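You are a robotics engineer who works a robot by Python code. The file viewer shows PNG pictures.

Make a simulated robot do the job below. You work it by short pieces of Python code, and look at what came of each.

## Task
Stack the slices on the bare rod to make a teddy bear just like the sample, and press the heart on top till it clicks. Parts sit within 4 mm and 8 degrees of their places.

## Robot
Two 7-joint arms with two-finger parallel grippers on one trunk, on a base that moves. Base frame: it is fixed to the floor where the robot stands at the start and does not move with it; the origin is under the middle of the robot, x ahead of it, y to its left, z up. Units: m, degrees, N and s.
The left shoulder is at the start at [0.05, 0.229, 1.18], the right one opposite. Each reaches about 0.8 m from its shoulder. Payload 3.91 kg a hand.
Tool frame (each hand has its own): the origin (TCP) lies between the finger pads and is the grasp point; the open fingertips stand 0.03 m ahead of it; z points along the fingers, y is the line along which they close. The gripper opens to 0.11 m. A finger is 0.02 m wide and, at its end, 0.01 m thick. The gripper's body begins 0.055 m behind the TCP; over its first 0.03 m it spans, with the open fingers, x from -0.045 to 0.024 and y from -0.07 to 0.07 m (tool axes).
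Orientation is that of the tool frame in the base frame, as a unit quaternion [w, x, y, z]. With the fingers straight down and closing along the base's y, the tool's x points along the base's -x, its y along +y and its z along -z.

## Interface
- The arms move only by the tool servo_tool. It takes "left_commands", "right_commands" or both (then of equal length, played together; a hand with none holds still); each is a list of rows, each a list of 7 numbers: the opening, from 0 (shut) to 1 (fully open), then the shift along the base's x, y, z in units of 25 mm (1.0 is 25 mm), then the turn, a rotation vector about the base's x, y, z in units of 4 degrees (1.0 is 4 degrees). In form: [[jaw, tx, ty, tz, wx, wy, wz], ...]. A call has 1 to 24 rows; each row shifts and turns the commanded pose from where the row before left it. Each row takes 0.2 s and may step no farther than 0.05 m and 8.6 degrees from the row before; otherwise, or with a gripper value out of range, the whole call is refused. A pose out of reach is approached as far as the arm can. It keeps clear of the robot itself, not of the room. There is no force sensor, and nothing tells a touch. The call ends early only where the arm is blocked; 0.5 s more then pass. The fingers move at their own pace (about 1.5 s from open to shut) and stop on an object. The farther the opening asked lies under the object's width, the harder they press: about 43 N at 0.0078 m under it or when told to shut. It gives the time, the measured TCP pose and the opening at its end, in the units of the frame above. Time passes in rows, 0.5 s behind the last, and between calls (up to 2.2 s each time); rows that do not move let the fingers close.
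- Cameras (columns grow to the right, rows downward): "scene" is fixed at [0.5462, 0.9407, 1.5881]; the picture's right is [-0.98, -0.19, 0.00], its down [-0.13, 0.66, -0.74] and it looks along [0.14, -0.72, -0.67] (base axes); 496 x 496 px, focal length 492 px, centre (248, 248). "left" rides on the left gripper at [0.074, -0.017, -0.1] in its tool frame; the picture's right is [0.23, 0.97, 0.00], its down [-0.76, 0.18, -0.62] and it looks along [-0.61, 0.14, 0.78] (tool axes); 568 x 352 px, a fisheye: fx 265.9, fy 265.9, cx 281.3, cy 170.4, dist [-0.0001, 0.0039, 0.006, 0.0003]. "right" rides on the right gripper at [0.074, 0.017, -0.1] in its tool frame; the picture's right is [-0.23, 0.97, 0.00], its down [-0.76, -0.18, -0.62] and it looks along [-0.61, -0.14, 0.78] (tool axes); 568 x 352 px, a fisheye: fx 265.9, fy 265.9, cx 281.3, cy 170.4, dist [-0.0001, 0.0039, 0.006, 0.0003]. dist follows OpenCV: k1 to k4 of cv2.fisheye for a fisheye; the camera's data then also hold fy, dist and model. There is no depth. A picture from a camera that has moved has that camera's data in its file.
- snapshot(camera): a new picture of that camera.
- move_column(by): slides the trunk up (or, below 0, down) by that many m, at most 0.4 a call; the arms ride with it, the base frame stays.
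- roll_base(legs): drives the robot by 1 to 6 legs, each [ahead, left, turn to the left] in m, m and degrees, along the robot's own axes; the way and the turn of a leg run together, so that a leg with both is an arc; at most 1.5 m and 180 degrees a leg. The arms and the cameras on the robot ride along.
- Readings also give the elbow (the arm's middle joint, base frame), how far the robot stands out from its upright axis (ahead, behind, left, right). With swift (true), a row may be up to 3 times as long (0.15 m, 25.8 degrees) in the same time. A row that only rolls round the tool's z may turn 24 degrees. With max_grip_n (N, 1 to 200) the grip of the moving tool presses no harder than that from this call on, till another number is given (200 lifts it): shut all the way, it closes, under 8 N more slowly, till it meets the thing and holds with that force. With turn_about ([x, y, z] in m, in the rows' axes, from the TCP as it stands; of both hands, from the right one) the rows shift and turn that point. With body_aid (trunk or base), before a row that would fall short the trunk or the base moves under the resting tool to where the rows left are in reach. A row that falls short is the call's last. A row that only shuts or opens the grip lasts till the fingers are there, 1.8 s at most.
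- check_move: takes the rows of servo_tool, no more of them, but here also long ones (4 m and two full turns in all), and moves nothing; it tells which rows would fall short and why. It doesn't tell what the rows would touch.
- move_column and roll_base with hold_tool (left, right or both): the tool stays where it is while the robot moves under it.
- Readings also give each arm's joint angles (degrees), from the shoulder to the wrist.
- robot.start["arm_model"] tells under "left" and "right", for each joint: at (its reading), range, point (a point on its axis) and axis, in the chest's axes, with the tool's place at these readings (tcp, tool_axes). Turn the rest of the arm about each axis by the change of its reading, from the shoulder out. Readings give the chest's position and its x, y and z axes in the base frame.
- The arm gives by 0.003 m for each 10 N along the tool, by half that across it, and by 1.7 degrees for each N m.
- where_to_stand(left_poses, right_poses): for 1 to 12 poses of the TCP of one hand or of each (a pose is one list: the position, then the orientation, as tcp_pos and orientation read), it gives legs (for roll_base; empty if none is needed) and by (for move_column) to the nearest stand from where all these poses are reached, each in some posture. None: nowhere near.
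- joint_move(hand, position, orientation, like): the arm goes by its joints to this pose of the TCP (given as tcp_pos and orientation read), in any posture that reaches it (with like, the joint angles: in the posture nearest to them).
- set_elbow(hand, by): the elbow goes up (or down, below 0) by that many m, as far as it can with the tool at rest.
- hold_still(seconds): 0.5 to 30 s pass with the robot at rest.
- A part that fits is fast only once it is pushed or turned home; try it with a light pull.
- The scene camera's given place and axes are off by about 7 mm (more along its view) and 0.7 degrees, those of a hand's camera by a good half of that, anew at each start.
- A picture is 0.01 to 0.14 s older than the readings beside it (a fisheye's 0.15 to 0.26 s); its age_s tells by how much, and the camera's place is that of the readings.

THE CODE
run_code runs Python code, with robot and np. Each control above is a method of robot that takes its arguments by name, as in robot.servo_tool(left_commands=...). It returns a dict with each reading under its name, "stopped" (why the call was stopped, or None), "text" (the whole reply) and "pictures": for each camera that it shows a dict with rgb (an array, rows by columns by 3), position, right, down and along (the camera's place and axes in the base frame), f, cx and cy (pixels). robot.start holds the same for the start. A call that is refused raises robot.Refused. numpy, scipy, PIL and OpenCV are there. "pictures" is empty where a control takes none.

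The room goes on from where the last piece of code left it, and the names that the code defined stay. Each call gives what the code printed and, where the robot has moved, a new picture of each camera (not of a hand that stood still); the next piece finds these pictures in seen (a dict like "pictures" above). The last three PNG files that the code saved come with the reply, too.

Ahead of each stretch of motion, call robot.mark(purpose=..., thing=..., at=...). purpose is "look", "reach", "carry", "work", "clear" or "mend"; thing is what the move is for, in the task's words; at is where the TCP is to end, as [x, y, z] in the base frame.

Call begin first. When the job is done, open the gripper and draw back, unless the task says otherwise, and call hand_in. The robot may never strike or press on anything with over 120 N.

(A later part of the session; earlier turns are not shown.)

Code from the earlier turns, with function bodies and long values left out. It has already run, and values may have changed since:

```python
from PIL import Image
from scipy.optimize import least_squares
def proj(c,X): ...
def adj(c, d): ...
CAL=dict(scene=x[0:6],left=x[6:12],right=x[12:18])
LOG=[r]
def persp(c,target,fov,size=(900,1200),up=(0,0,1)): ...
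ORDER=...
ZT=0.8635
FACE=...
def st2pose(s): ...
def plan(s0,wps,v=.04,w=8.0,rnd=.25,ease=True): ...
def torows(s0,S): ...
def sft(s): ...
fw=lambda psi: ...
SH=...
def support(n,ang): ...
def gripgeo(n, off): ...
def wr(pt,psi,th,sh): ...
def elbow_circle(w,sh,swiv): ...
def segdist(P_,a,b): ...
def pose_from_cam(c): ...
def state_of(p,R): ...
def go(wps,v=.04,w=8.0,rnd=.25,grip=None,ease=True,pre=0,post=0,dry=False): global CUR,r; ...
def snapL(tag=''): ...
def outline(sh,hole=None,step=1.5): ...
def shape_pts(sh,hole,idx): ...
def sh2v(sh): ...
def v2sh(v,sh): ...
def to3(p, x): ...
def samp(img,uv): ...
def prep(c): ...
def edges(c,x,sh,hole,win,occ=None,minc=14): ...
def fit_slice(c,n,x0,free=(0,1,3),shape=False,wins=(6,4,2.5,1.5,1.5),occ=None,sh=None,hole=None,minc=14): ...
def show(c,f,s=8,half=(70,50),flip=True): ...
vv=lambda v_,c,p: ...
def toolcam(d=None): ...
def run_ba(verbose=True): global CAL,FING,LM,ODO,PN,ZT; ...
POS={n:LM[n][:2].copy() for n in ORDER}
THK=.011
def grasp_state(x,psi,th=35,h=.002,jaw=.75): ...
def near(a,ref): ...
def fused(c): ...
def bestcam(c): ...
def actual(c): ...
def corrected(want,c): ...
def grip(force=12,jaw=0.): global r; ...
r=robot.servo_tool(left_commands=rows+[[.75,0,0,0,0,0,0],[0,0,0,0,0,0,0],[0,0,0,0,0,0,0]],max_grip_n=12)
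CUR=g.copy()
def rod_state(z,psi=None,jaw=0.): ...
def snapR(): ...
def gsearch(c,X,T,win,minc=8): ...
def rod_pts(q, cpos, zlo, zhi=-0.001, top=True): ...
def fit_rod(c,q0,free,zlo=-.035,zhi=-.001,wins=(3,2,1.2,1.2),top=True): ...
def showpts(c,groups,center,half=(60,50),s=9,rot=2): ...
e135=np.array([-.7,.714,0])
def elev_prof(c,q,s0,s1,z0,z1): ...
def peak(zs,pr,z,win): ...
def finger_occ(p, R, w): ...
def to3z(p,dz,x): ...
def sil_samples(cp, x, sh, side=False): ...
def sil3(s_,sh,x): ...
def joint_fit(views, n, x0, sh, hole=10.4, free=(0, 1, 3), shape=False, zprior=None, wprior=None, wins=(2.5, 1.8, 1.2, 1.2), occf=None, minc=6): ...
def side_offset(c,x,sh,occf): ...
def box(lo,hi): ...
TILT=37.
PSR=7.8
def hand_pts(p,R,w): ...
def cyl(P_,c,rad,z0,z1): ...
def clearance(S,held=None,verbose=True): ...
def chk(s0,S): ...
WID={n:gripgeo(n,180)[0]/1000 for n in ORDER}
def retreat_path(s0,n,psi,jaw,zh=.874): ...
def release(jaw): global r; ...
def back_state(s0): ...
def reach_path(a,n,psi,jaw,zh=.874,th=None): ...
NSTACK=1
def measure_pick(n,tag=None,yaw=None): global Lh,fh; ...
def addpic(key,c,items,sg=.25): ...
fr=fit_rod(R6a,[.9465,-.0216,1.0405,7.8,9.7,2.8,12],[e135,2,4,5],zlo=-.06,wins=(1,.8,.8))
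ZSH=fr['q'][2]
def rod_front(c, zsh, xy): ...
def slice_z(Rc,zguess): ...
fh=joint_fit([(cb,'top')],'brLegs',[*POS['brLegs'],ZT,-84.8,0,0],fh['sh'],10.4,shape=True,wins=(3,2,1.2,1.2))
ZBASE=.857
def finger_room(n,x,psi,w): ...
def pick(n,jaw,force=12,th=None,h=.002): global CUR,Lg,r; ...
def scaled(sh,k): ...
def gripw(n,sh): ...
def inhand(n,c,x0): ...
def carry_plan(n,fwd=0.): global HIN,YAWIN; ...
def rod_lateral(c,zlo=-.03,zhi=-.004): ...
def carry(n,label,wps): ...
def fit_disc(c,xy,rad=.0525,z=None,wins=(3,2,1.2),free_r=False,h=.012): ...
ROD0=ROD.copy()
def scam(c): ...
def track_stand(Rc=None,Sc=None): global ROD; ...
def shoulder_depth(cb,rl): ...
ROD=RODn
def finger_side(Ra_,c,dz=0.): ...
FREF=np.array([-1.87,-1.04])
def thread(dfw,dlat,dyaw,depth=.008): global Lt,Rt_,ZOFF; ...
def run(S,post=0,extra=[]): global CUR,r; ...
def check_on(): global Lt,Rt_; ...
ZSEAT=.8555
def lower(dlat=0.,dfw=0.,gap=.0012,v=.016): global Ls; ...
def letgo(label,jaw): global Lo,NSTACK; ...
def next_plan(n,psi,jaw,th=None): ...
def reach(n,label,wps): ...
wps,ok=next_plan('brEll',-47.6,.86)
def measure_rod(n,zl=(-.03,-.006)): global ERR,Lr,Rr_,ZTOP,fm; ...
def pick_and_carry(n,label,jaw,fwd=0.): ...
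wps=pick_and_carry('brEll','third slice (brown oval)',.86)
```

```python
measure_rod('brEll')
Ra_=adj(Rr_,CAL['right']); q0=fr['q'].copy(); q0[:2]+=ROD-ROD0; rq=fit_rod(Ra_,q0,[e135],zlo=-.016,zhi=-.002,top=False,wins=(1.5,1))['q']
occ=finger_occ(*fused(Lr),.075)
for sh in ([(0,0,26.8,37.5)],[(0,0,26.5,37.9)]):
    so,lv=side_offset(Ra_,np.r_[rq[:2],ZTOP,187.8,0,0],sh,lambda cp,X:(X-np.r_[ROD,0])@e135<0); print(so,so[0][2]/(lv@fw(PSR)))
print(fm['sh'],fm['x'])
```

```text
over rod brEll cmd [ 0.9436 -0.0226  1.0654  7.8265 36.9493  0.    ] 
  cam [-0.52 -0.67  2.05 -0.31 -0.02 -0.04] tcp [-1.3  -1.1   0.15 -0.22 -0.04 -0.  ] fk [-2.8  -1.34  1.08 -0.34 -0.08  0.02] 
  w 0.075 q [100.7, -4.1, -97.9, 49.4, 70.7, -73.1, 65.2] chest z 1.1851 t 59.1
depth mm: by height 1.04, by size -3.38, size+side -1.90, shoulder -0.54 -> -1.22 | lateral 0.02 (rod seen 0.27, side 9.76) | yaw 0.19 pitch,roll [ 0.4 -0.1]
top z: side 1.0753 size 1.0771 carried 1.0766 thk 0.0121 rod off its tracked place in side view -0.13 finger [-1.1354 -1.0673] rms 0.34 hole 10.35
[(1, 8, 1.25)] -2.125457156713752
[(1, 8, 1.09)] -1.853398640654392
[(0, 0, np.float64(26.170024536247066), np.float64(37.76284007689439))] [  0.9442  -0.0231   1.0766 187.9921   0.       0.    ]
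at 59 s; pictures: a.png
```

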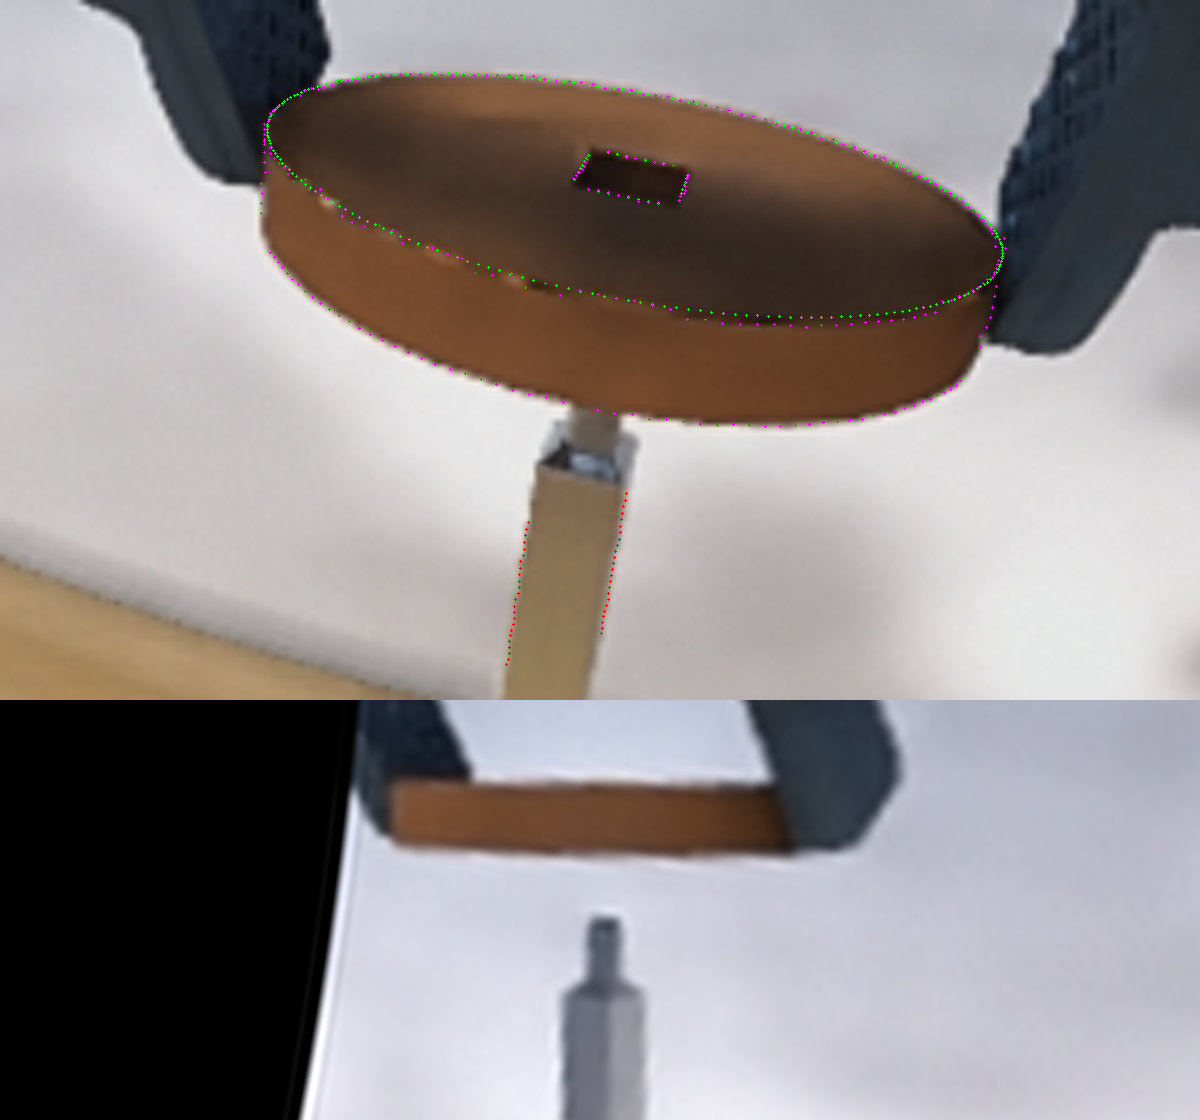

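```python
def measure_rod(n,zl=(-.03,-.006),quiet=False):
    global Lr,Rr_,ERR,ZTOP,fm
    Lr=snapL('over rod '+n); Rr_=snapR(); Ra_=adj(Rr_,CAL['right']); p,R=fused(Lr); X0=p+R@HIN
    zt,thk=slice_z(Ra_,X0[2]); q0=fr['q'].copy(); q0[:2]+=ROD-ROD0; rq=fit_rod(Ra_,q0,[e135],zlo=-.016,zhi=-.002,top=False,wins=(1.5,1))['q']
    fm,Xs,k,cb,occ,p,R=inhand(n,Lr,[X0[0],X0[1],X0[2],PSR+180,0,0])
    f_,l_=fw(PSR),fw(PSR+90); O=np.r_[ROD,0]; d=fm['x'][:3]-cb['position']; m=-d[2]/(d@f_); dr=np.r_[ROD,ZSH]-cb['position']; mr=-dr[2]/(dr@f_)
    rl,side,er=rod_lateral(cb,*zl); c_=(Xs-O)@f_*1e3; lat=((Xs-O)@l_-rl)*1e3
    fs,lv=finger_side(Ra_,Lr); af,al=lv@f_,lv@l_; dl=(fs-FREF).mean()-(rq-q0)[:3]@lv*1e3-(.15-rl*1e3)*al
    sd,base=shoulder_depth(cb,rl)
    rows=[([-m,0,1],(zt-Xs[2])*1e3,.3),([1,0,0],.5,1.),([0,-1,-1/mr],sd*1e3+.85,.45),([0,af,af*.754],dl,.3),([0,1,0],0,.9),([0,0,1],0,.8)]
    so,_=side_offset(Ra_,np.r_[rq[:2]+lat/1e3*l_[:2],zt,fm['x'][3],0,0],scaled(fm['sh'],k*1.003),lambda cp,X:((X-O)@e135<0))
    if so and so[0][1]>4: rows.append(([af,af,0],so[0][2]-.15-af*c_,.4))
    A_=np.array([np.array(a)/s_ for a,b,s_ in rows]);b_=np.array([b/s_ for a,b,s_ in rows]); sol=least_squares(lambda u:A_@u-b_,np.zeros(3),loss='soft_l1',f_scale=1.5).x; est=c_+sol[0]+sol[1]
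    g=joint_fit([(cb,'top')],n,fm['x'],fm['sh'],fm['hole'],shape=True,occf=occ,free=(0,1,3,4,5),wins=(1.2,1.2))
    print('OFFSET mm: depth %.2f lateral %.2f yaw %.2f'%(est,lat,fm['x'][3]-180-PSR),'| t,df,dz',np.round(sol,2),'resid',np.round(A_@sol-b_,1),'size only %.2f'%c_,'pitch,roll',np.round(g['x'][4:],1))
    print('top z: side %.4f size %.4f thk %.4f'%(zt,Xs[2],thk),'rod off track %.2f'%((rq-q0)[:2]@e135[:2]*1e3),'rod seen %.2f side %.2f'%(rl*1e3,side),'rms',round(fm['rms'],2),'hole',round(fm['hole']*k,2))
    ERR=dict(fw=est/1e3,lat=lat/1e3,yaw=fm['x'][3]-180-PSR,res=np.abs(A_@sol-b_).max(),pr=np.abs(g['x'][4:]).max()); ZTOP=zt
    po,_,_=outline(fm['sh'],fm['hole'],1.)
    A_=showpts(cb,[(proj(cb,to3(po,fm['x'])),(0,255,0),1),(fm['e'],(255,0,255),1),(er,(255,0,0),1)],(283,100),(120,70),5)
    B_=persp(Ra_,[*ROD,1.055],12,(1200,420))['rgb']; Image.fromarray(np.vstack([A_,B_])).save('a.png')
measure_rod('brEll')
thread(ERR['fw'],ERR['lat'],ERR['yaw'])
```

```text
over rod brEll cmd [ 0.9436 -0.0226  1.0654  7.8265 36.9493  0.    ] 
  cam [-0.52 -0.67  2.05 -0.31 -0.02 -0.04] tcp [-1.3  -1.1   0.15 -0.22 -0.04 -0.  ] fk [-2.8  -1.34  1.08 -0.34 -0.08  0.02] 
  w 0.075 q [100.7, -4.1, -97.9, 49.4, 70.7, -73.1, 65.2] chest z 1.1851 t 59.1
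OFFSET mm: depth -2.25 lateral -0.21 yaw 0.12 | t,df,dz [ 0.54  0.55 -1.4 ] resid [ 0.7  0.  -0.3  1.6  0.6 -1.8 -0.6] size only -3.34 pitch,roll [ 0.3 -0.2]
top z: side 1.0753 size 1.0771 thk 0.0121 rod off track -0.12 rod seen 0.27 side 9.76 rms 0.35 hole 10.38
on rod cmd [ 0.9458 -0.0221  1.0337  7.7105 36.9493  0.    ] 
  cam [-0.35 -1.69  2.57 -0.26 -0.08 -0.08] tcp [-1.49 -1.27  2.03 -0.24 -0.05 -0.07] fk [-2.62 -0.88  1.85 -0.21 -0.12 -0.05] 
  w 0.075 q [97.6, -3.9, -98.8, 49.7, 68.4, -70.9, 66.7] chest z 1.1851 t 61.0
slip in hand px [-0.2008  0.2446] pitch,roll [-1.9 -0.2] | hole-rod lateral 0.17 | rod pushed in side view -0.15 rod seen -0.07 finger [-0.4989 -0.446 ]
at 61 s; pictures: scene, left, a.png
```

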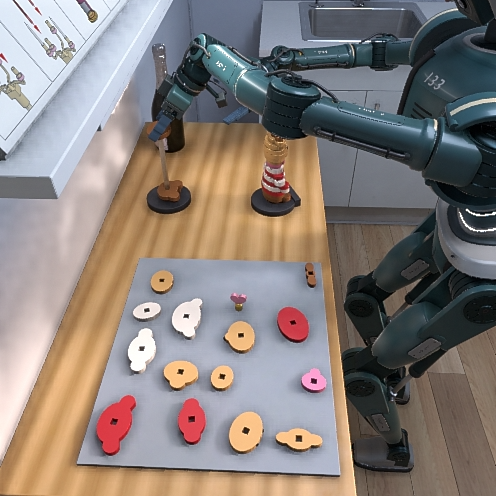

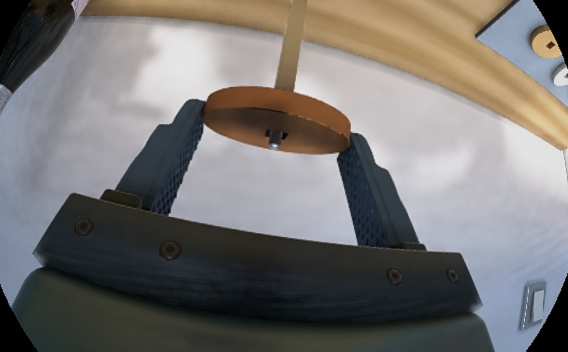

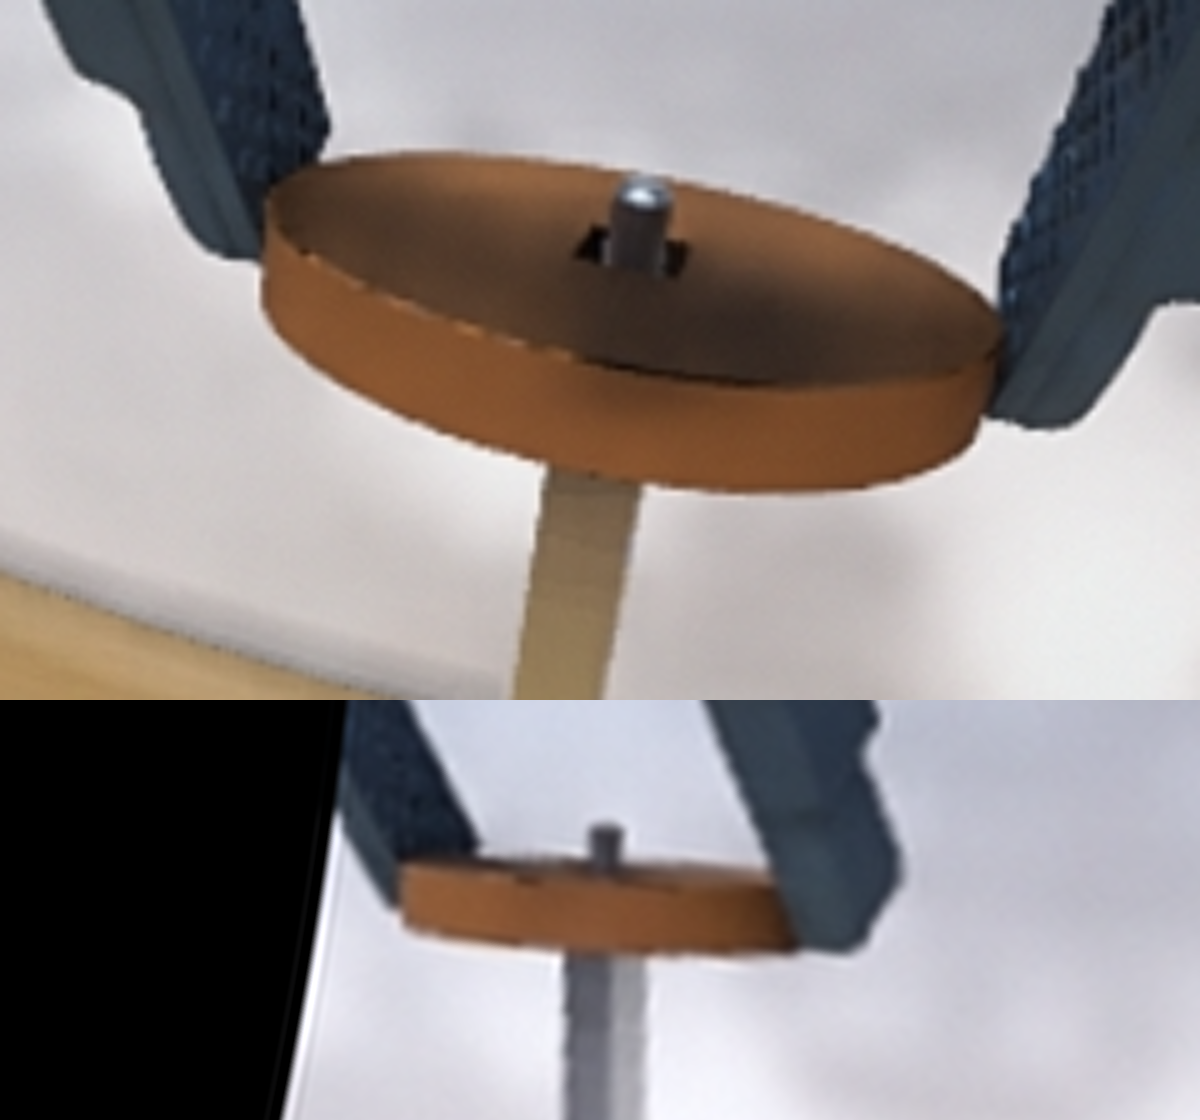

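```python
lower(-.0002,-.0007,gap=.0008,v=.013); letgo('third slice',.84)
for psi,th in((-152.3,37),(27.7,37)):
    print(psi); wps,ok=next_plan('redEll',psi,.9,th)
```

```text
seat cmd [ 0.9451 -0.0224  0.8794  7.7105 36.9493  0.    ] 
  cam [-0.05 -0.17  1.05 -0.26  0.11 -0.27] tcp [-0.85 -0.53  0.26 -0.38  0.09 -0.16] fk [-2.16  0.49  0.8  -0.31  0.08 -0.13] 
  w 0.075 q [83.1, -6.9, -107.5, 43.6, 60.4, -57.7, 73.8] chest z 1.1851 t 63.9
released cmd [ 0.9451 -0.0224  0.8794  7.7105 36.9493  0.84  ] 
  cam [ 0.06  1.37 -0.22  0.27  0.14 -0.1 ] tcp [-1.19  0.69 -1.22  0.24  0.24 -0.13] fk [-2.33  1.46 -0.26  0.29  0.14 -0.19] 
  w 0.092 q [83.0, -7.0, -107.6, 43.5, 60.2, -57.9, 74.5] chest z 1.185 t 64.6
settled by mm [-0.2214 -2.2     0.9189] px [-4.318   0.4452] yaw 187.8
-152.3
25 rows; clearance {'sample': (0.033, 1), 'rod': (0.017, 0), 'shelf': (0.18, 6), 'rhand': (0.083, 0), 'heart': (0.046, 24)} 
  q end [  81.   70. -103.   99.  114.  -91. -127.] q range [  81.   -5. -109.   49.   60.  -96. -127.] [ 96.  72. -98. 101. 125. -38.  79.]
check: every row is in reach
27.7
18 rows; clearance {'sample': (0.033, 1), 'rod': (0.014, 2), 'shelf': (0.184, 4), 'rhand': (0.083, 0), 'heart': (0.046, 11), 'ikfail': (np.float64(0.029), 17)} 
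  q end [ 102.   74. -145.  142.   19.  -75.  117.] q range [  85.   -5. -145.   49.   19.  -84.   76.] [ 116.   75. -107.  142.   60.  -60.  117.]
check: left hand would fall short: row 14, 15, 16 (row 14: joint 4 at its end (1 is at the shoulder); short by 0.007 m and 0.0 degrees; the last pose is in reach with the trunk moved by 0.05 m; with body_aid the robot looks for a place from which the rows are in reach)
at 65 s; pictures: scene, left, b.png
```

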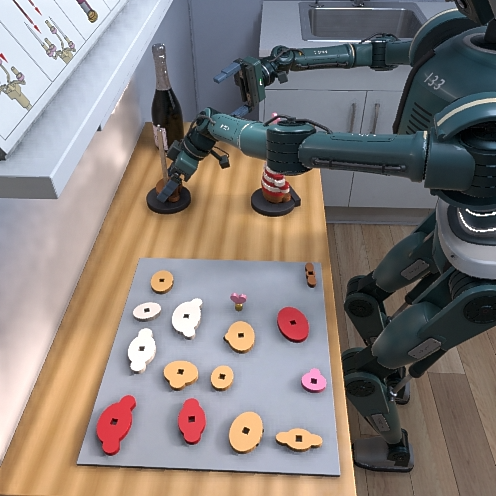

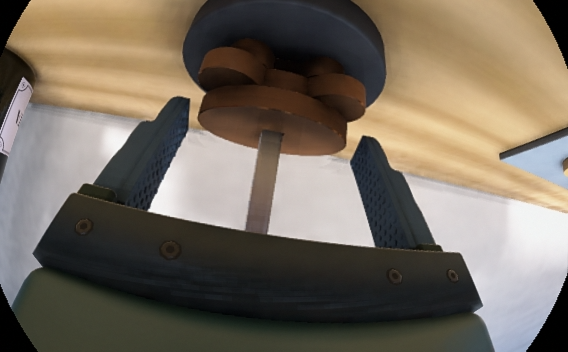

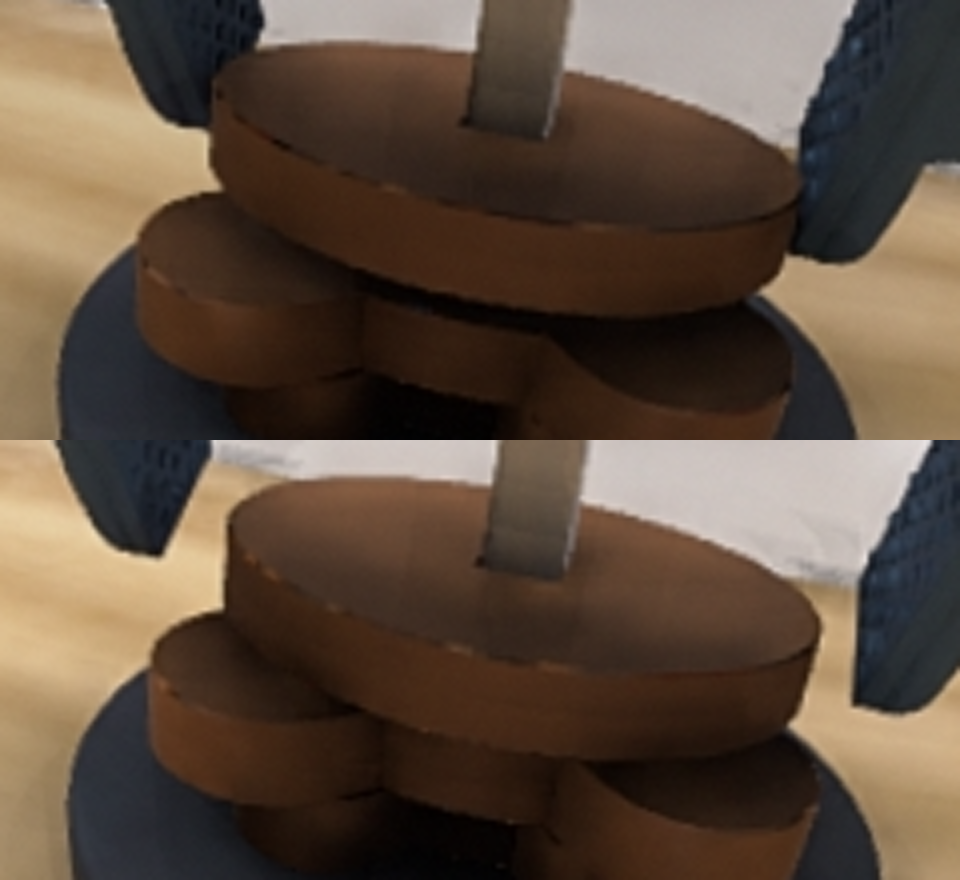

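```python
VW=dict(v=.038,w=8.4)
def next_plan(n,psi,jaw,th=None):
    a=back_state(CUR); wps=[a]+reach_path(a,n,psi,jaw,th=th); S=plan(CUR,wps,**VW); cl=clearance(S); t=chk(CUR,S)
    return wps,('every row is in reach' in t) and min(v_[0] for k_,v_ in cl.items() if k_!='ikfail')>.004
def reach(n,label,wps):
    g=wps[-1].copy(); g[2]=ZT-THK+.002
    robot.mark(purpose='reach',thing=label,at=[float(v) for v in st2pose(g)[0]])
    go(wps,post=1,**VW); track_stand(); return measure_pick(n,yaw=wps[-1][3]+180)
def carry(n,label,wps):
    robot.mark(purpose='carry',thing=label+' onto the rod',at=[float(v) for v in st2pose(np.r_[wps[-1][:2],ZBASE+THK*NSTACK+.003,wps[-1][3:]])[0]])
    go(wps,post=1,**VW); measure_rod(n)
def pick_and_carry(n,label,jaw,fwd=0.):
    wg=pick(n,jaw); print('grip width',wg,'fitted',gripw(n,SH[n]))
    wps,f,cb=carry_plan(n); Image.fromarray(show(cb,f,5,(130,70))).save('b.png')
    S=plan(CUR,wps,**VW); cl=clearance(S,held=wg); t=chk(CUR,S)
    ok=abs(wg*1000-gripw(n,SH[n]))<2.5 and 'every row is in reach' in t and min(v_[0] for k_,v_ in cl.items() if k_!='ikfail')>.004 and f['rms']<.6
    if ok: carry(n,label,wps)
    else: print('NOT CARRIED')
    return wps
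wps,ok=next_plan('redEll',-152.3,.9)
if ok: reach('redEll','fourth slice (red oval)',wps)
```

```text
23 rows; clearance {'sample': (0.033, 1), 'rod': (0.018, 0), 'shelf': (0.18, 5), 'rhand': (0.083, 0), 'heart': (0.046, 22)} 
  q end [  81.   70. -103.   99.  114.  -91. -127.] q range [  81.   -5. -109.   49.   60.  -96. -127.] [ 95.  71. -99. 101. 125. -38.  79.]
check: every row is in reach
stand moved mm: side [-0.1853 -1.1003] 114 scene [-0.2677 -1.0025] 125 ROD [ 0.9467 -0.0222]
hover redEll cmd [   0.5851    0.3306    0.874  -152.3      37.        0.9   ] 
  cam [-1.76 -0.92 -0.32 -0.05  0.05  0.11] tcp [-2.09 -1.85  0.1  -0.11 -0.01  0.04] fk [-1.37 -1.17 -0.47  0.02 -0.03  0.08] 
  w 0.098 q [79.6, 70.3, -100.8, 99.5, 113.7, -91.5, -126.6] chest z 1.1827 t 69.8
redEll x [ 0.5828  0.3295  0.8588 27.504 ] vs map mm [-0.9647 -0.3972] shape [27.6266 41.0589] hole 10.52 rms 0.23 284
at 70 s; pictures: scene, left, a.png
```

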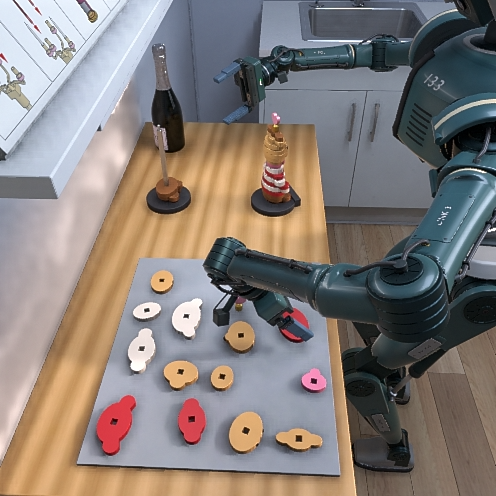

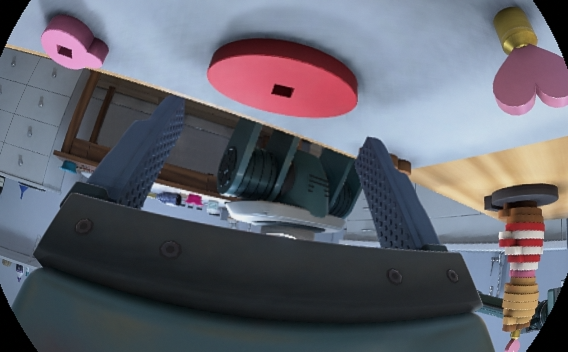

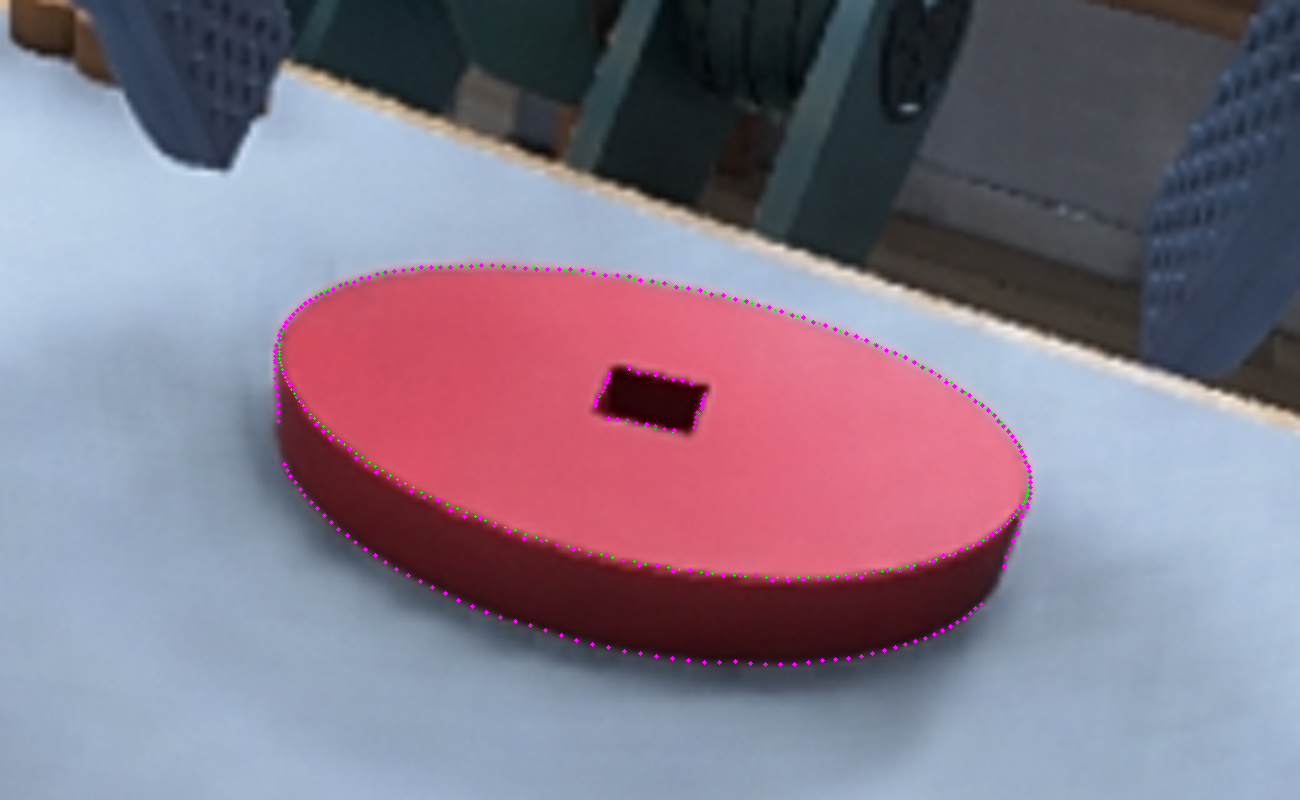

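```python
wps=pick_and_carry('redEll','fourth slice (red oval)',.9)
```

```text
room {'redEll': 8.4}
grip redEll cmd [   0.5859    0.3314    0.8501 -152.4579   36.9935    0.    ] 
  cam [-0.54 -0.13  0.98  0.09  0.12 -0.01] tcp [-2.27 -1.24 -0.4   0.31  0.15  0.04] fk [-1.33 -0.84 -0.51  0.16  0.11  0.  ] 
  w 0.081 q [76.7, 68.7, -101.4, 97.0, 112.6, -89.0, -128.5] chest z 1.1827 t 72.4
grip width 0.081 fitted 82.11785430348996
in hand: scale 0.977 hole from apex fwd,left,up mm [1.8516 0.1894 9.1788] yaw -0.26 rms 0.19
22 rows; clearance {'sample': (0.085, 19), 'rod': (0.033, 20), 'shelf': (0.051, 20), 'rhand': (0.101, 21), 'heart': (0.045, 0), 'held-rod': (0.018, 20), 'held-heart': (0.049, 3)} 
  q end [ 105.   -5. -107.   49.   79.  -69.   66.] q range [  79.   -5. -107.   49.   79.  -96. -127.] [109.  71. -94. 104. 125. -49.  66.]
check: every row is in reach
over rod redEll cmd [ 0.9444 -0.0218  1.0661  8.0646 37.1171  0.    ] 
  cam [ 1.53 -2.21  1.48  0.09  0.03 -0.27] tcp [-1.64 -2.85  1.03 -0.05  0.17 -0.28] fk [-0.81 -2.42  0.62  0.06  0.07 -0.23] 
  w 0.081 q [105.6, -5.5, -108.4, 48.8, 81.0, -68.3, 66.9] chest z 1.1827 t 77.5
OFFSET mm: depth -2.37 lateral -0.65 yaw 0.53 | t,df,dz [ 0.3   0.15 -1.56] resid [ 0.5 -0.2 -0.5  1.5  0.2 -2.  -0.7] size only -2.82 pitch,roll [ 0.7 -0.1]
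top z: side 1.0752 size 1.0770 thk 0.0123 rod off track -0.19 rod seen -1.05 side 9.77 rms 0.32 hole 10.51
at 77 s; pictures: scene, left, b.png, a.png
```

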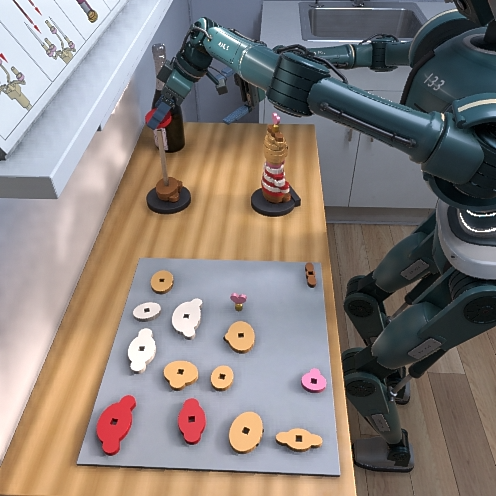

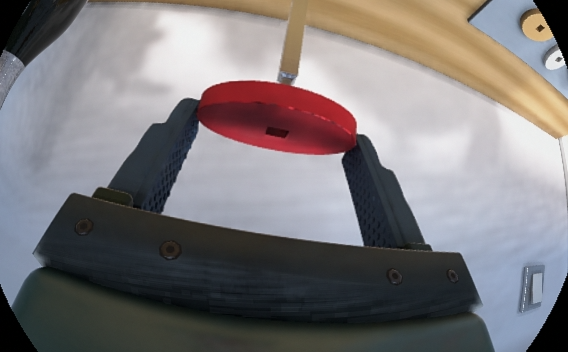

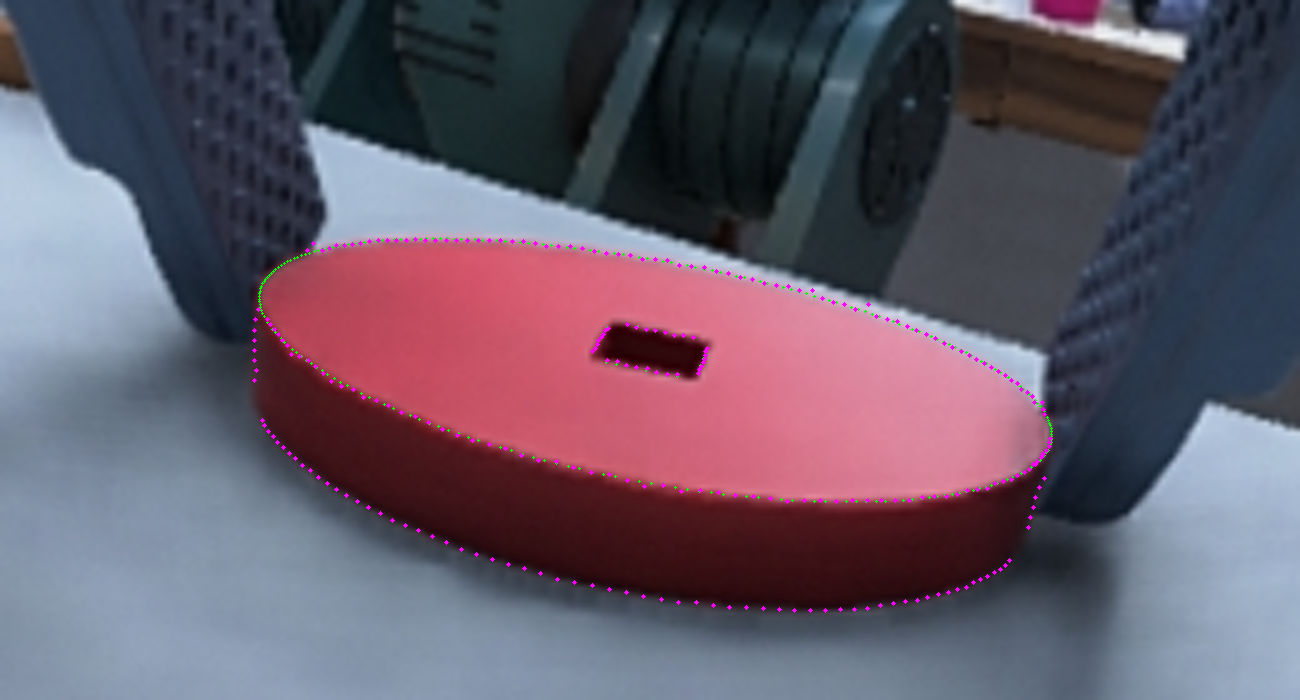

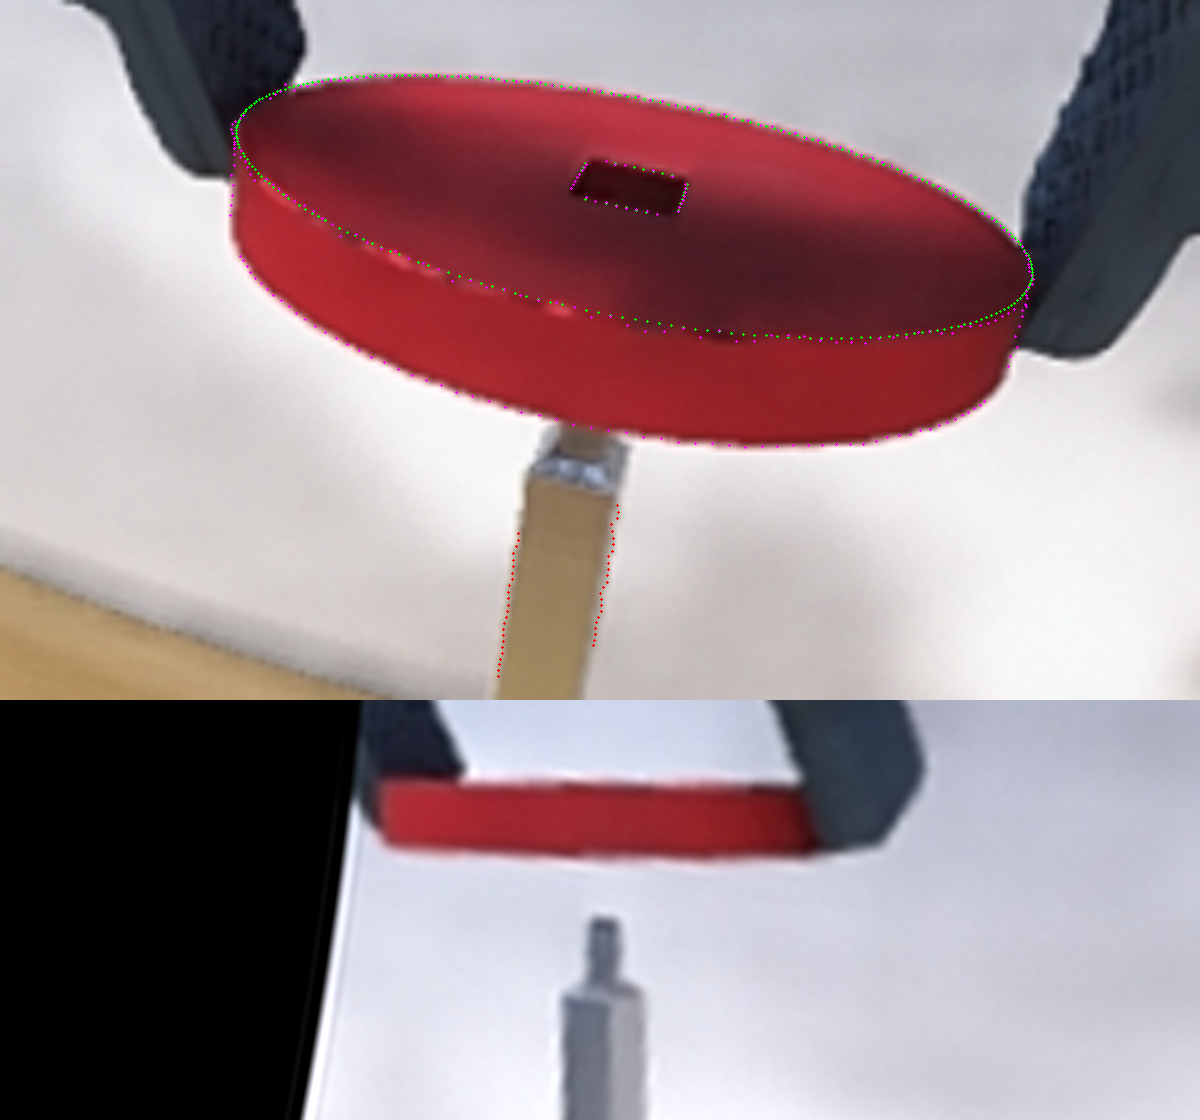

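```python
WOFF=-.9
def measure_rod(n,zl=(-.03,-.006)):
    global Lr,Rr_,ERR,ZTOP,fm
    Lr=snapL('over rod '+n); Rr_=snapR(); Ra_=adj(Rr_,CAL['right']); p,R=fused(Lr); X0=p+R@HIN; Lr['R']=Rr_
    zt,thk=slice_z(Ra_,X0[2]); q0=fr['q'].copy(); q0[:2]+=ROD-ROD0; rq=fit_rod(Ra_,q0,[e135],zlo=-.016,zhi=-.002,top=False,wins=(1.5,1))['q']
    fm,Xs,k,cb,occ,p,R=inhand(n,Lr,[X0[0],X0[1],X0[2],PSR+180,0,0])
    f_,l_=fw(PSR),fw(PSR+90); O=np.r_[ROD,0]; d=fm['x'][:3]-cb['position']; m=-d[2]/(d@f_); dr=np.r_[ROD,ZSH]-cb['position']; mr=-dr[2]/(dr@f_)
    rl,side,er=rod_lateral(cb,*zl); c_=(Xs-O)@f_*1e3; lat=((Xs-O)@l_-rl)*1e3
    fs,lv=finger_side(Ra_,Lr); af,al=lv@f_,lv@l_; dl=(fs-FREF).mean()-(rq-q0)[:3]@lv*1e3-(.15-rl*1e3)*al
    sd,base=shoulder_depth(cb,rl)
    rows=[([-m,0,1],(zt-Xs[2])*1e3,.3),([1,0,0],0,.8),([0,-1,-1/mr],sd*1e3+.85,.45),([0,af,af*.754],dl,.35),([0,1,0],0,.9),([0,0,1],0,.8)]
    so,_=side_offset(Ra_,np.r_[rq[:2]+lat/1e3*l_[:2],zt,fm['x'][3],0,0],scaled(fm['sh'],k),lambda cp,X:((X-O)@e135<0))
    if so and so[0][1]>4: rows.append(([af+gripw(n,fm['sh'])*.46/125,af,0],so[0][2]-.15-af*c_,.4))
    A_=np.array([np.array(a)/s_ for a,b,s_ in rows]);b_=np.array([b/s_ for a,b,s_ in rows]); sol=least_squares(lambda u:A_@u-b_,np.zeros(3),loss='soft_l1',f_scale=1.5).x; est=c_+sol[0]+sol[1]
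    g=joint_fit([(cb,'top')],n,fm['x'],fm['sh'],fm['hole'],shape=True,occf=occ,free=(0,1,3,4,5),wins=(1.2,1.2))
    print('OFFSET mm: depth %.2f lateral %.2f yaw %.2f'%(est,lat,fm['x'][3]-180-PSR),'| t,df,dz',np.round(sol,2),'resid',np.round(A_@sol-b_,1),'size only %.2f'%c_,'pitch,roll',np.round(g['x'][4:],1))
    print('top z: side %.4f size %.4f thk %.4f'%(zt,Xs[2],thk),'rod off track %.2f'%((rq-q0)[:2]@e135[:2]*1e3),'rod seen %.2f side %.2f'%(rl*1e3,side),'rms',round(fm['rms'],2),'hole',round(fm['hole']*k,2))
    ERR=dict(fw=est/1e3,lat=lat/1e3,yaw=fm['x'][3]-180-PSR,res=np.abs(A_@sol-b_).max(),pr=np.abs(g['x'][4:]).max()); ZTOP=zt
    po,_,_=outline(fm['sh'],fm['hole'],1.)
    A_=showpts(cb,[(proj(cb,to3(po,fm['x'])),(0,255,0),1),(fm['e'],(255,0,255),1),(er,(255,0,0),1)],(283,100),(120,70),5)
    B_=persp(Ra_,[*ROD,1.055],12,(1200,420))['rgb']; Image.fromarray(np.vstack([A_,B_])).save('a.png')
measure_rod('redEll')
if ERR['res']<2.2 and abs(ERR['fw'])<.003: thread(ERR['fw'],ERR['lat'],ERR['yaw'])
```

```text
over rod redEll cmd [ 0.9444 -0.0218  1.0661  8.0646 37.1171  0.    ] 
  cam [ 1.53 -2.21  1.48  0.09  0.03 -0.27] tcp [-1.64 -2.85  1.03 -0.05  0.17 -0.28] fk [-0.81 -2.42  0.62  0.06  0.07 -0.23] 
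  w 0.081 q [105.6, -5.5, -108.4, 48.8, 81.0, -68.3, 66.9] chest z 1.1827 t 77.5
OFFSET mm: depth -1.56 lateral -0.47 yaw 0.55 | t,df,dz [-0.1  -0.38 -1.11] resid [ 0.2 -0.1 -0.8  1.6 -0.4 -1.4 -0.5] size only -1.08 pitch,roll [ 0.7 -0.1]
top z: side 1.0752 size 1.0763 thk 0.0123 rod off track -0.20 rod seen -1.05 side 9.76 rms 0.33 hole 10.67
on rod cmd [ 0.9459 -0.0211  1.0344  7.5194 37.1171  0.    ] 
  cam [-0.45 -0.57  0.63  0.21  0.07 -0.33] tcp [-0.23 -0.65  1.   -0.02  0.13 -0.35] fk [-1.1  -1.66  0.46  0.02  0.06 -0.29] 
  w 0.081 q [102.7, -4.7, -109.4, 50.5, 78.4, -65.8, 68.9] chest z 1.1827 t 79.5
slip in hand px [-0.0713 -0.0114] pitch,roll [ 0.1 -0.1] | hole-rod lateral 0.32 | rod pushed in side view 0.23 rod seen 0.14 finger [-0.3555 -0.3739]
at 80 s; pictures: scene, left, a.png
```

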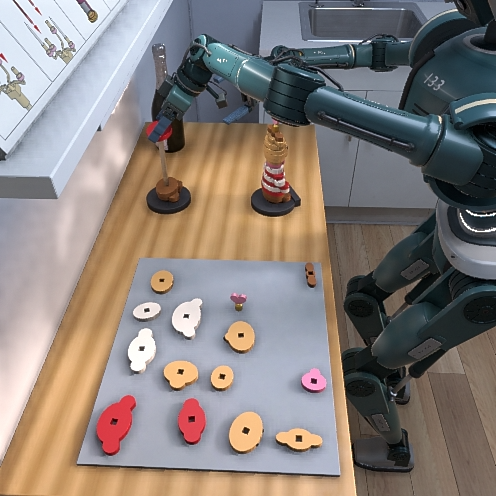

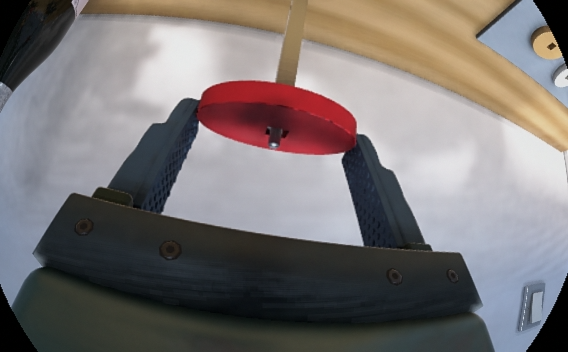

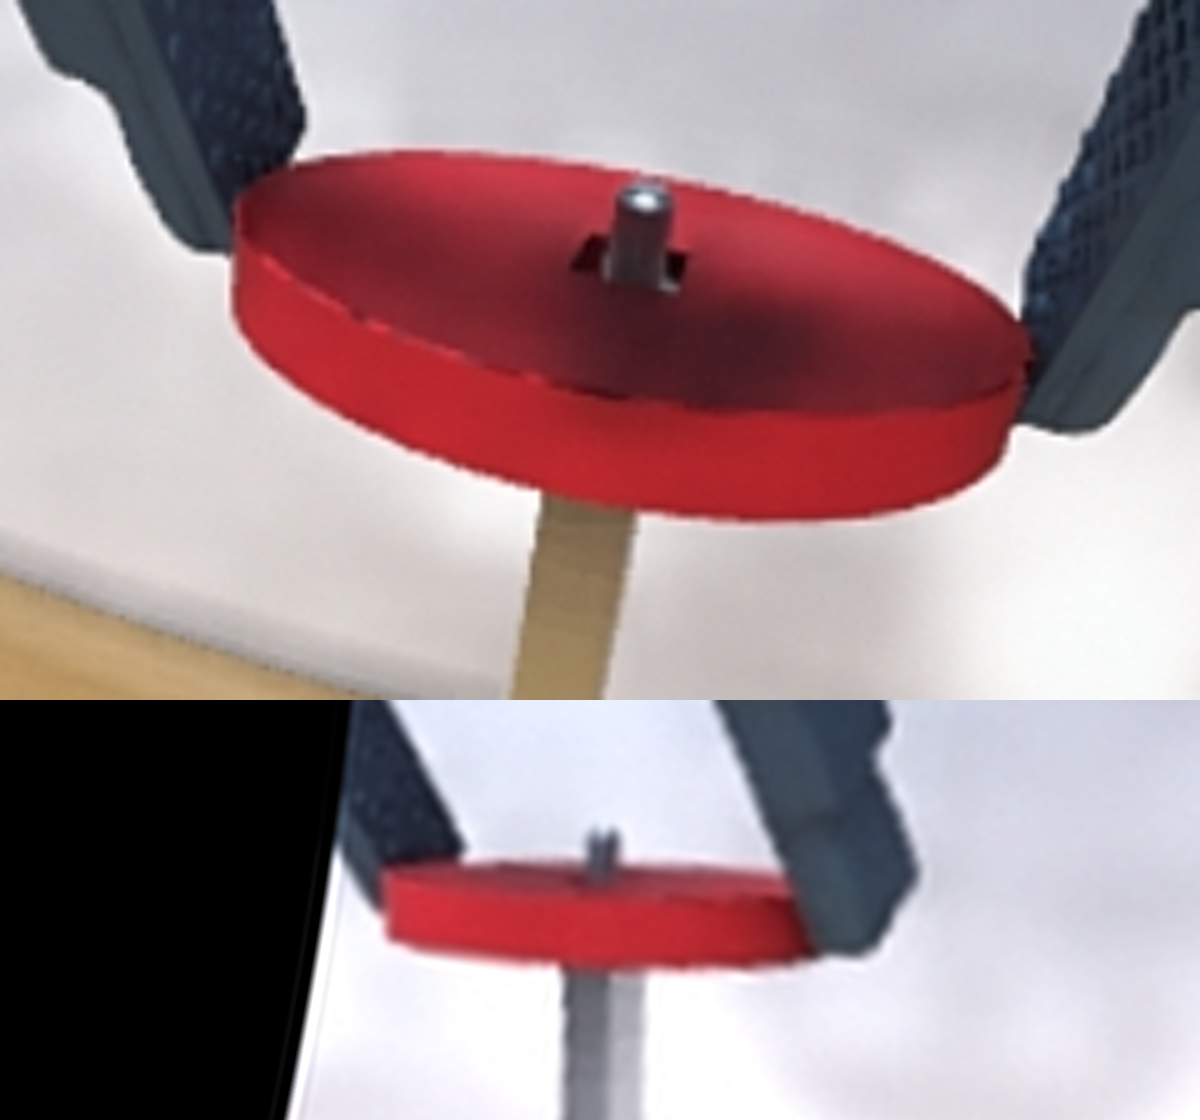

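```python
GOFF={n:0. for n in ORDER}; GOFF.update(whBig=.012,redBig=.009)
def grasp_state(x,psi,th=37,h=.002,jaw=.75,off=0.):
    return np.r_[np.r_[x[0],x[1],ZT-THK+h]-(.0015+off)*fw(psi),psi,th,jaw]
def reach_path(a,n,psi,jaw,zh=.874,th=None):
    g=grasp_state(POS[n],psi,TILT if th is None else th,jaw=jaw,off=GOFF[n]); g[2]=zh
    b=a.copy(); b[:3]+=[-.03,.11,0]; b[2]=max(min(a[2]+.02,1.02),.94); b[3]+=(psi-a[3])*.2; b[5]=(a[5]+jaw)/2
    c=g.copy(); c[2]=.925
    return [b,c,g]
def finger_room(n,x,psi,w):
    out={}
    for m in ORDER[NSTACK:]:
        xm=x if m==n else [*POS[m],ZT,FACE[m],0,0]
        p,_,idx=outline(SH[m],step=1.); P_=to3(p[idx[:,0]>=0],xm)-(np.r_[x[:2],ZT]-(.0015+GOFF[n])*fw(psi))
        a=P_@fw(psi); b=np.abs(P_@fw(psi+90))
        da=np.maximum(np.maximum(-.008-a,a-.014),0); db=np.maximum(np.maximum(w/2-b,b-w/2-.011),0); d=np.hypot(da,db).min()
        if d<.012: out[m]=round(float(d)*1000,1)
    return out
def pick(n,jaw,force=None,th=None,h=.002):
    global CUR,r,Lg
    th=TILT if th is None else th; force=force or (22 if GOFF[n] else 12)
    SH[n]=fh['sh']; psi=near(fh['x'][3]-180,CUR[3])
    if GOFF[n]: GOFF[n]=fh['sh'][1][0]/1000
    room=finger_room(n,fh['x'],psi,jaw*.11); print('room',room); assert min(list(room.values())+[9])>2.5
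    g=corrected(grasp_state(fh['x'],psi,th,h=h,jaw=jaw,off=GOFF[n]),Lh); m=g.copy(); m[2]=(CUR[2]+ZT)/2
    rows=go([m,g],v=.009,dry=True)
    if abs(jaw-CUR[5])>.02: rows=[[jaw,0,0,0,0,0,0]]+[[jaw]+q[1:] for q in rows]
    r=robot.servo_tool(left_commands=rows+[[jaw,0,0,0,0,0,0],[0,0,0,0,0,0,0]],max_grip_n=force); LOG.append(r); CUR=g.copy(); CUR[5]=0
    if r['stopped']: print(r['text'])
    Lg=snapL('grip '+n); return r['left_gripper_width']
for n in ORDER[4:]:
    print(n,round(FACE[n],1),round(WID[n],3),[(w,finger_room(n,[*POS[n],ZT,FACE[n],0,0],FACE[n]-180,w)) for w in (min(round(float(WID[n])+.017,3),.11),)])
lower(-.0009,-.0002,gap=.001,v=.013); letgo('fourth slice',.9)
wps,ok=next_plan('whBig',4.,1.)
if ok: reach('whBig','fifth slice (wide white with paws)',wps)
```

```text
whBig 184.1 0.097 [(0.11, {'whBig': 6.5})]
redBig 181.3 0.1 [(0.11, {'redBig': 5.0})]
whSide 188.8 0.094 [(0.11, {'whSide': 8.0, 'whOval': 4.1})]
redSide 197.7 0.076 [(0.093, {'redSide': 8.5, 'muzzle': 6.0})]
whOval -60.3 0.053 [(0.07, {'whBig': 8.0, 'whOval': 8.5})]
pink -90.8 0.042 [(0.059, {'pink': 8.5})]
tanB 176.4 0.046 [(0.063, {'tanB': 8.5})]
muzzle 90.6 0.06 [(0.077, {'tanB': 4.8, 'muzzle': 8.5})]
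nose 15.9 0.068 [(0.085, {'nose': 8.5})]
eyes 169.0 0.068 [(0.085, {'eyes': 8.5})]
tanA 193.3 0.06 [(0.077, {'whOval': 9.8, 'tanA': 8.5})]
tanEars -84.0 0.072 [(0.089, {'eyes': 2.1, 'tanEars': 8.5})]
brEars 192.2 0.066 [(0.083, {'brEars': 8.5})]
seat cmd [ 0.9458 -0.022   0.8914  7.5194 37.1171  0.    ] 
  cam [ 1.74  0.27  1.56  0.05  0.08 -0.35] tcp [-0.35 -1.01  0.31  0.17  0.18 -0.17] fk [-1.   -0.7   1.62  0.09  0.03 -0.22] 
  w 0.081 q [89.3, -8.2, -117.8, 45.1, 71.4, -54.8, 76.1] chest z 1.1806 t 82.3
released cmd [ 0.9458 -0.022   0.8914  7.5194 37.1171  0.9   ] 
  cam [ 1.65  0.03  1.46  0.03  0.08 -0.36] tcp [-0.45 -1.21  0.21  0.17  0.18 -0.17] fk [-0.76 -0.58  1.79  0.05  0.11 -0.17] 
  w 0.0991 q [89.3, -8.2, -117.8, 45.1, 71.3, -54.8, 76.1] chest z 1.1806 t 82.8
settled by mm [ 0.1737  0.1123 -1.3292] px [ 0.5137 -2.2426] yaw 187.0
14 rows; clearance {'sample': (0.036, 1), 'rod': (0.016, 2), 'shelf': (0.162, 3), 'rhand': (0.084, 0), 'heart': (0.046, 13)} 
  q end [ 109.   66. -138.  112.   42.  -41.   78.] q range [  92.   -6. -139.   52.   42.  -59.   71.] [ 117.   67. -117.  116.   71.  -41.   89.]
check: every row is in reach
stand moved mm: side [-0.4137 -1.0501] 112 scene [-0.3066 -1.0173] 127 ROD [ 0.9465 -0.0221]
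hover whBig cmd [ 0.7745  0.3517  0.874   4.     37.      1.    ] 
  cam [ 0.11  1.07  2.65 -0.23  0.05 -0.03] tcp [-1.67 -0.53  0.18 -0.09 -0.12  0.14] fk [-1.78  1.12  0.83 -0.11 -0.    0.05] 
  w 0.1082 q [97.2, 70.5, -123.2, 112.8, 42.6, -44.9, 70.7] chest z 1.1811 t 86.2
whBig x [  0.7921   0.3538   0.8588 184.6525] vs map mm [4.1342 1.1381] shape [27.4858 38.5953 13.4072 37.7141 11.0517 11.0678] hole 10.65 rms 0.29 304
at 86 s; pictures: scene, left, b.png, a.png
```

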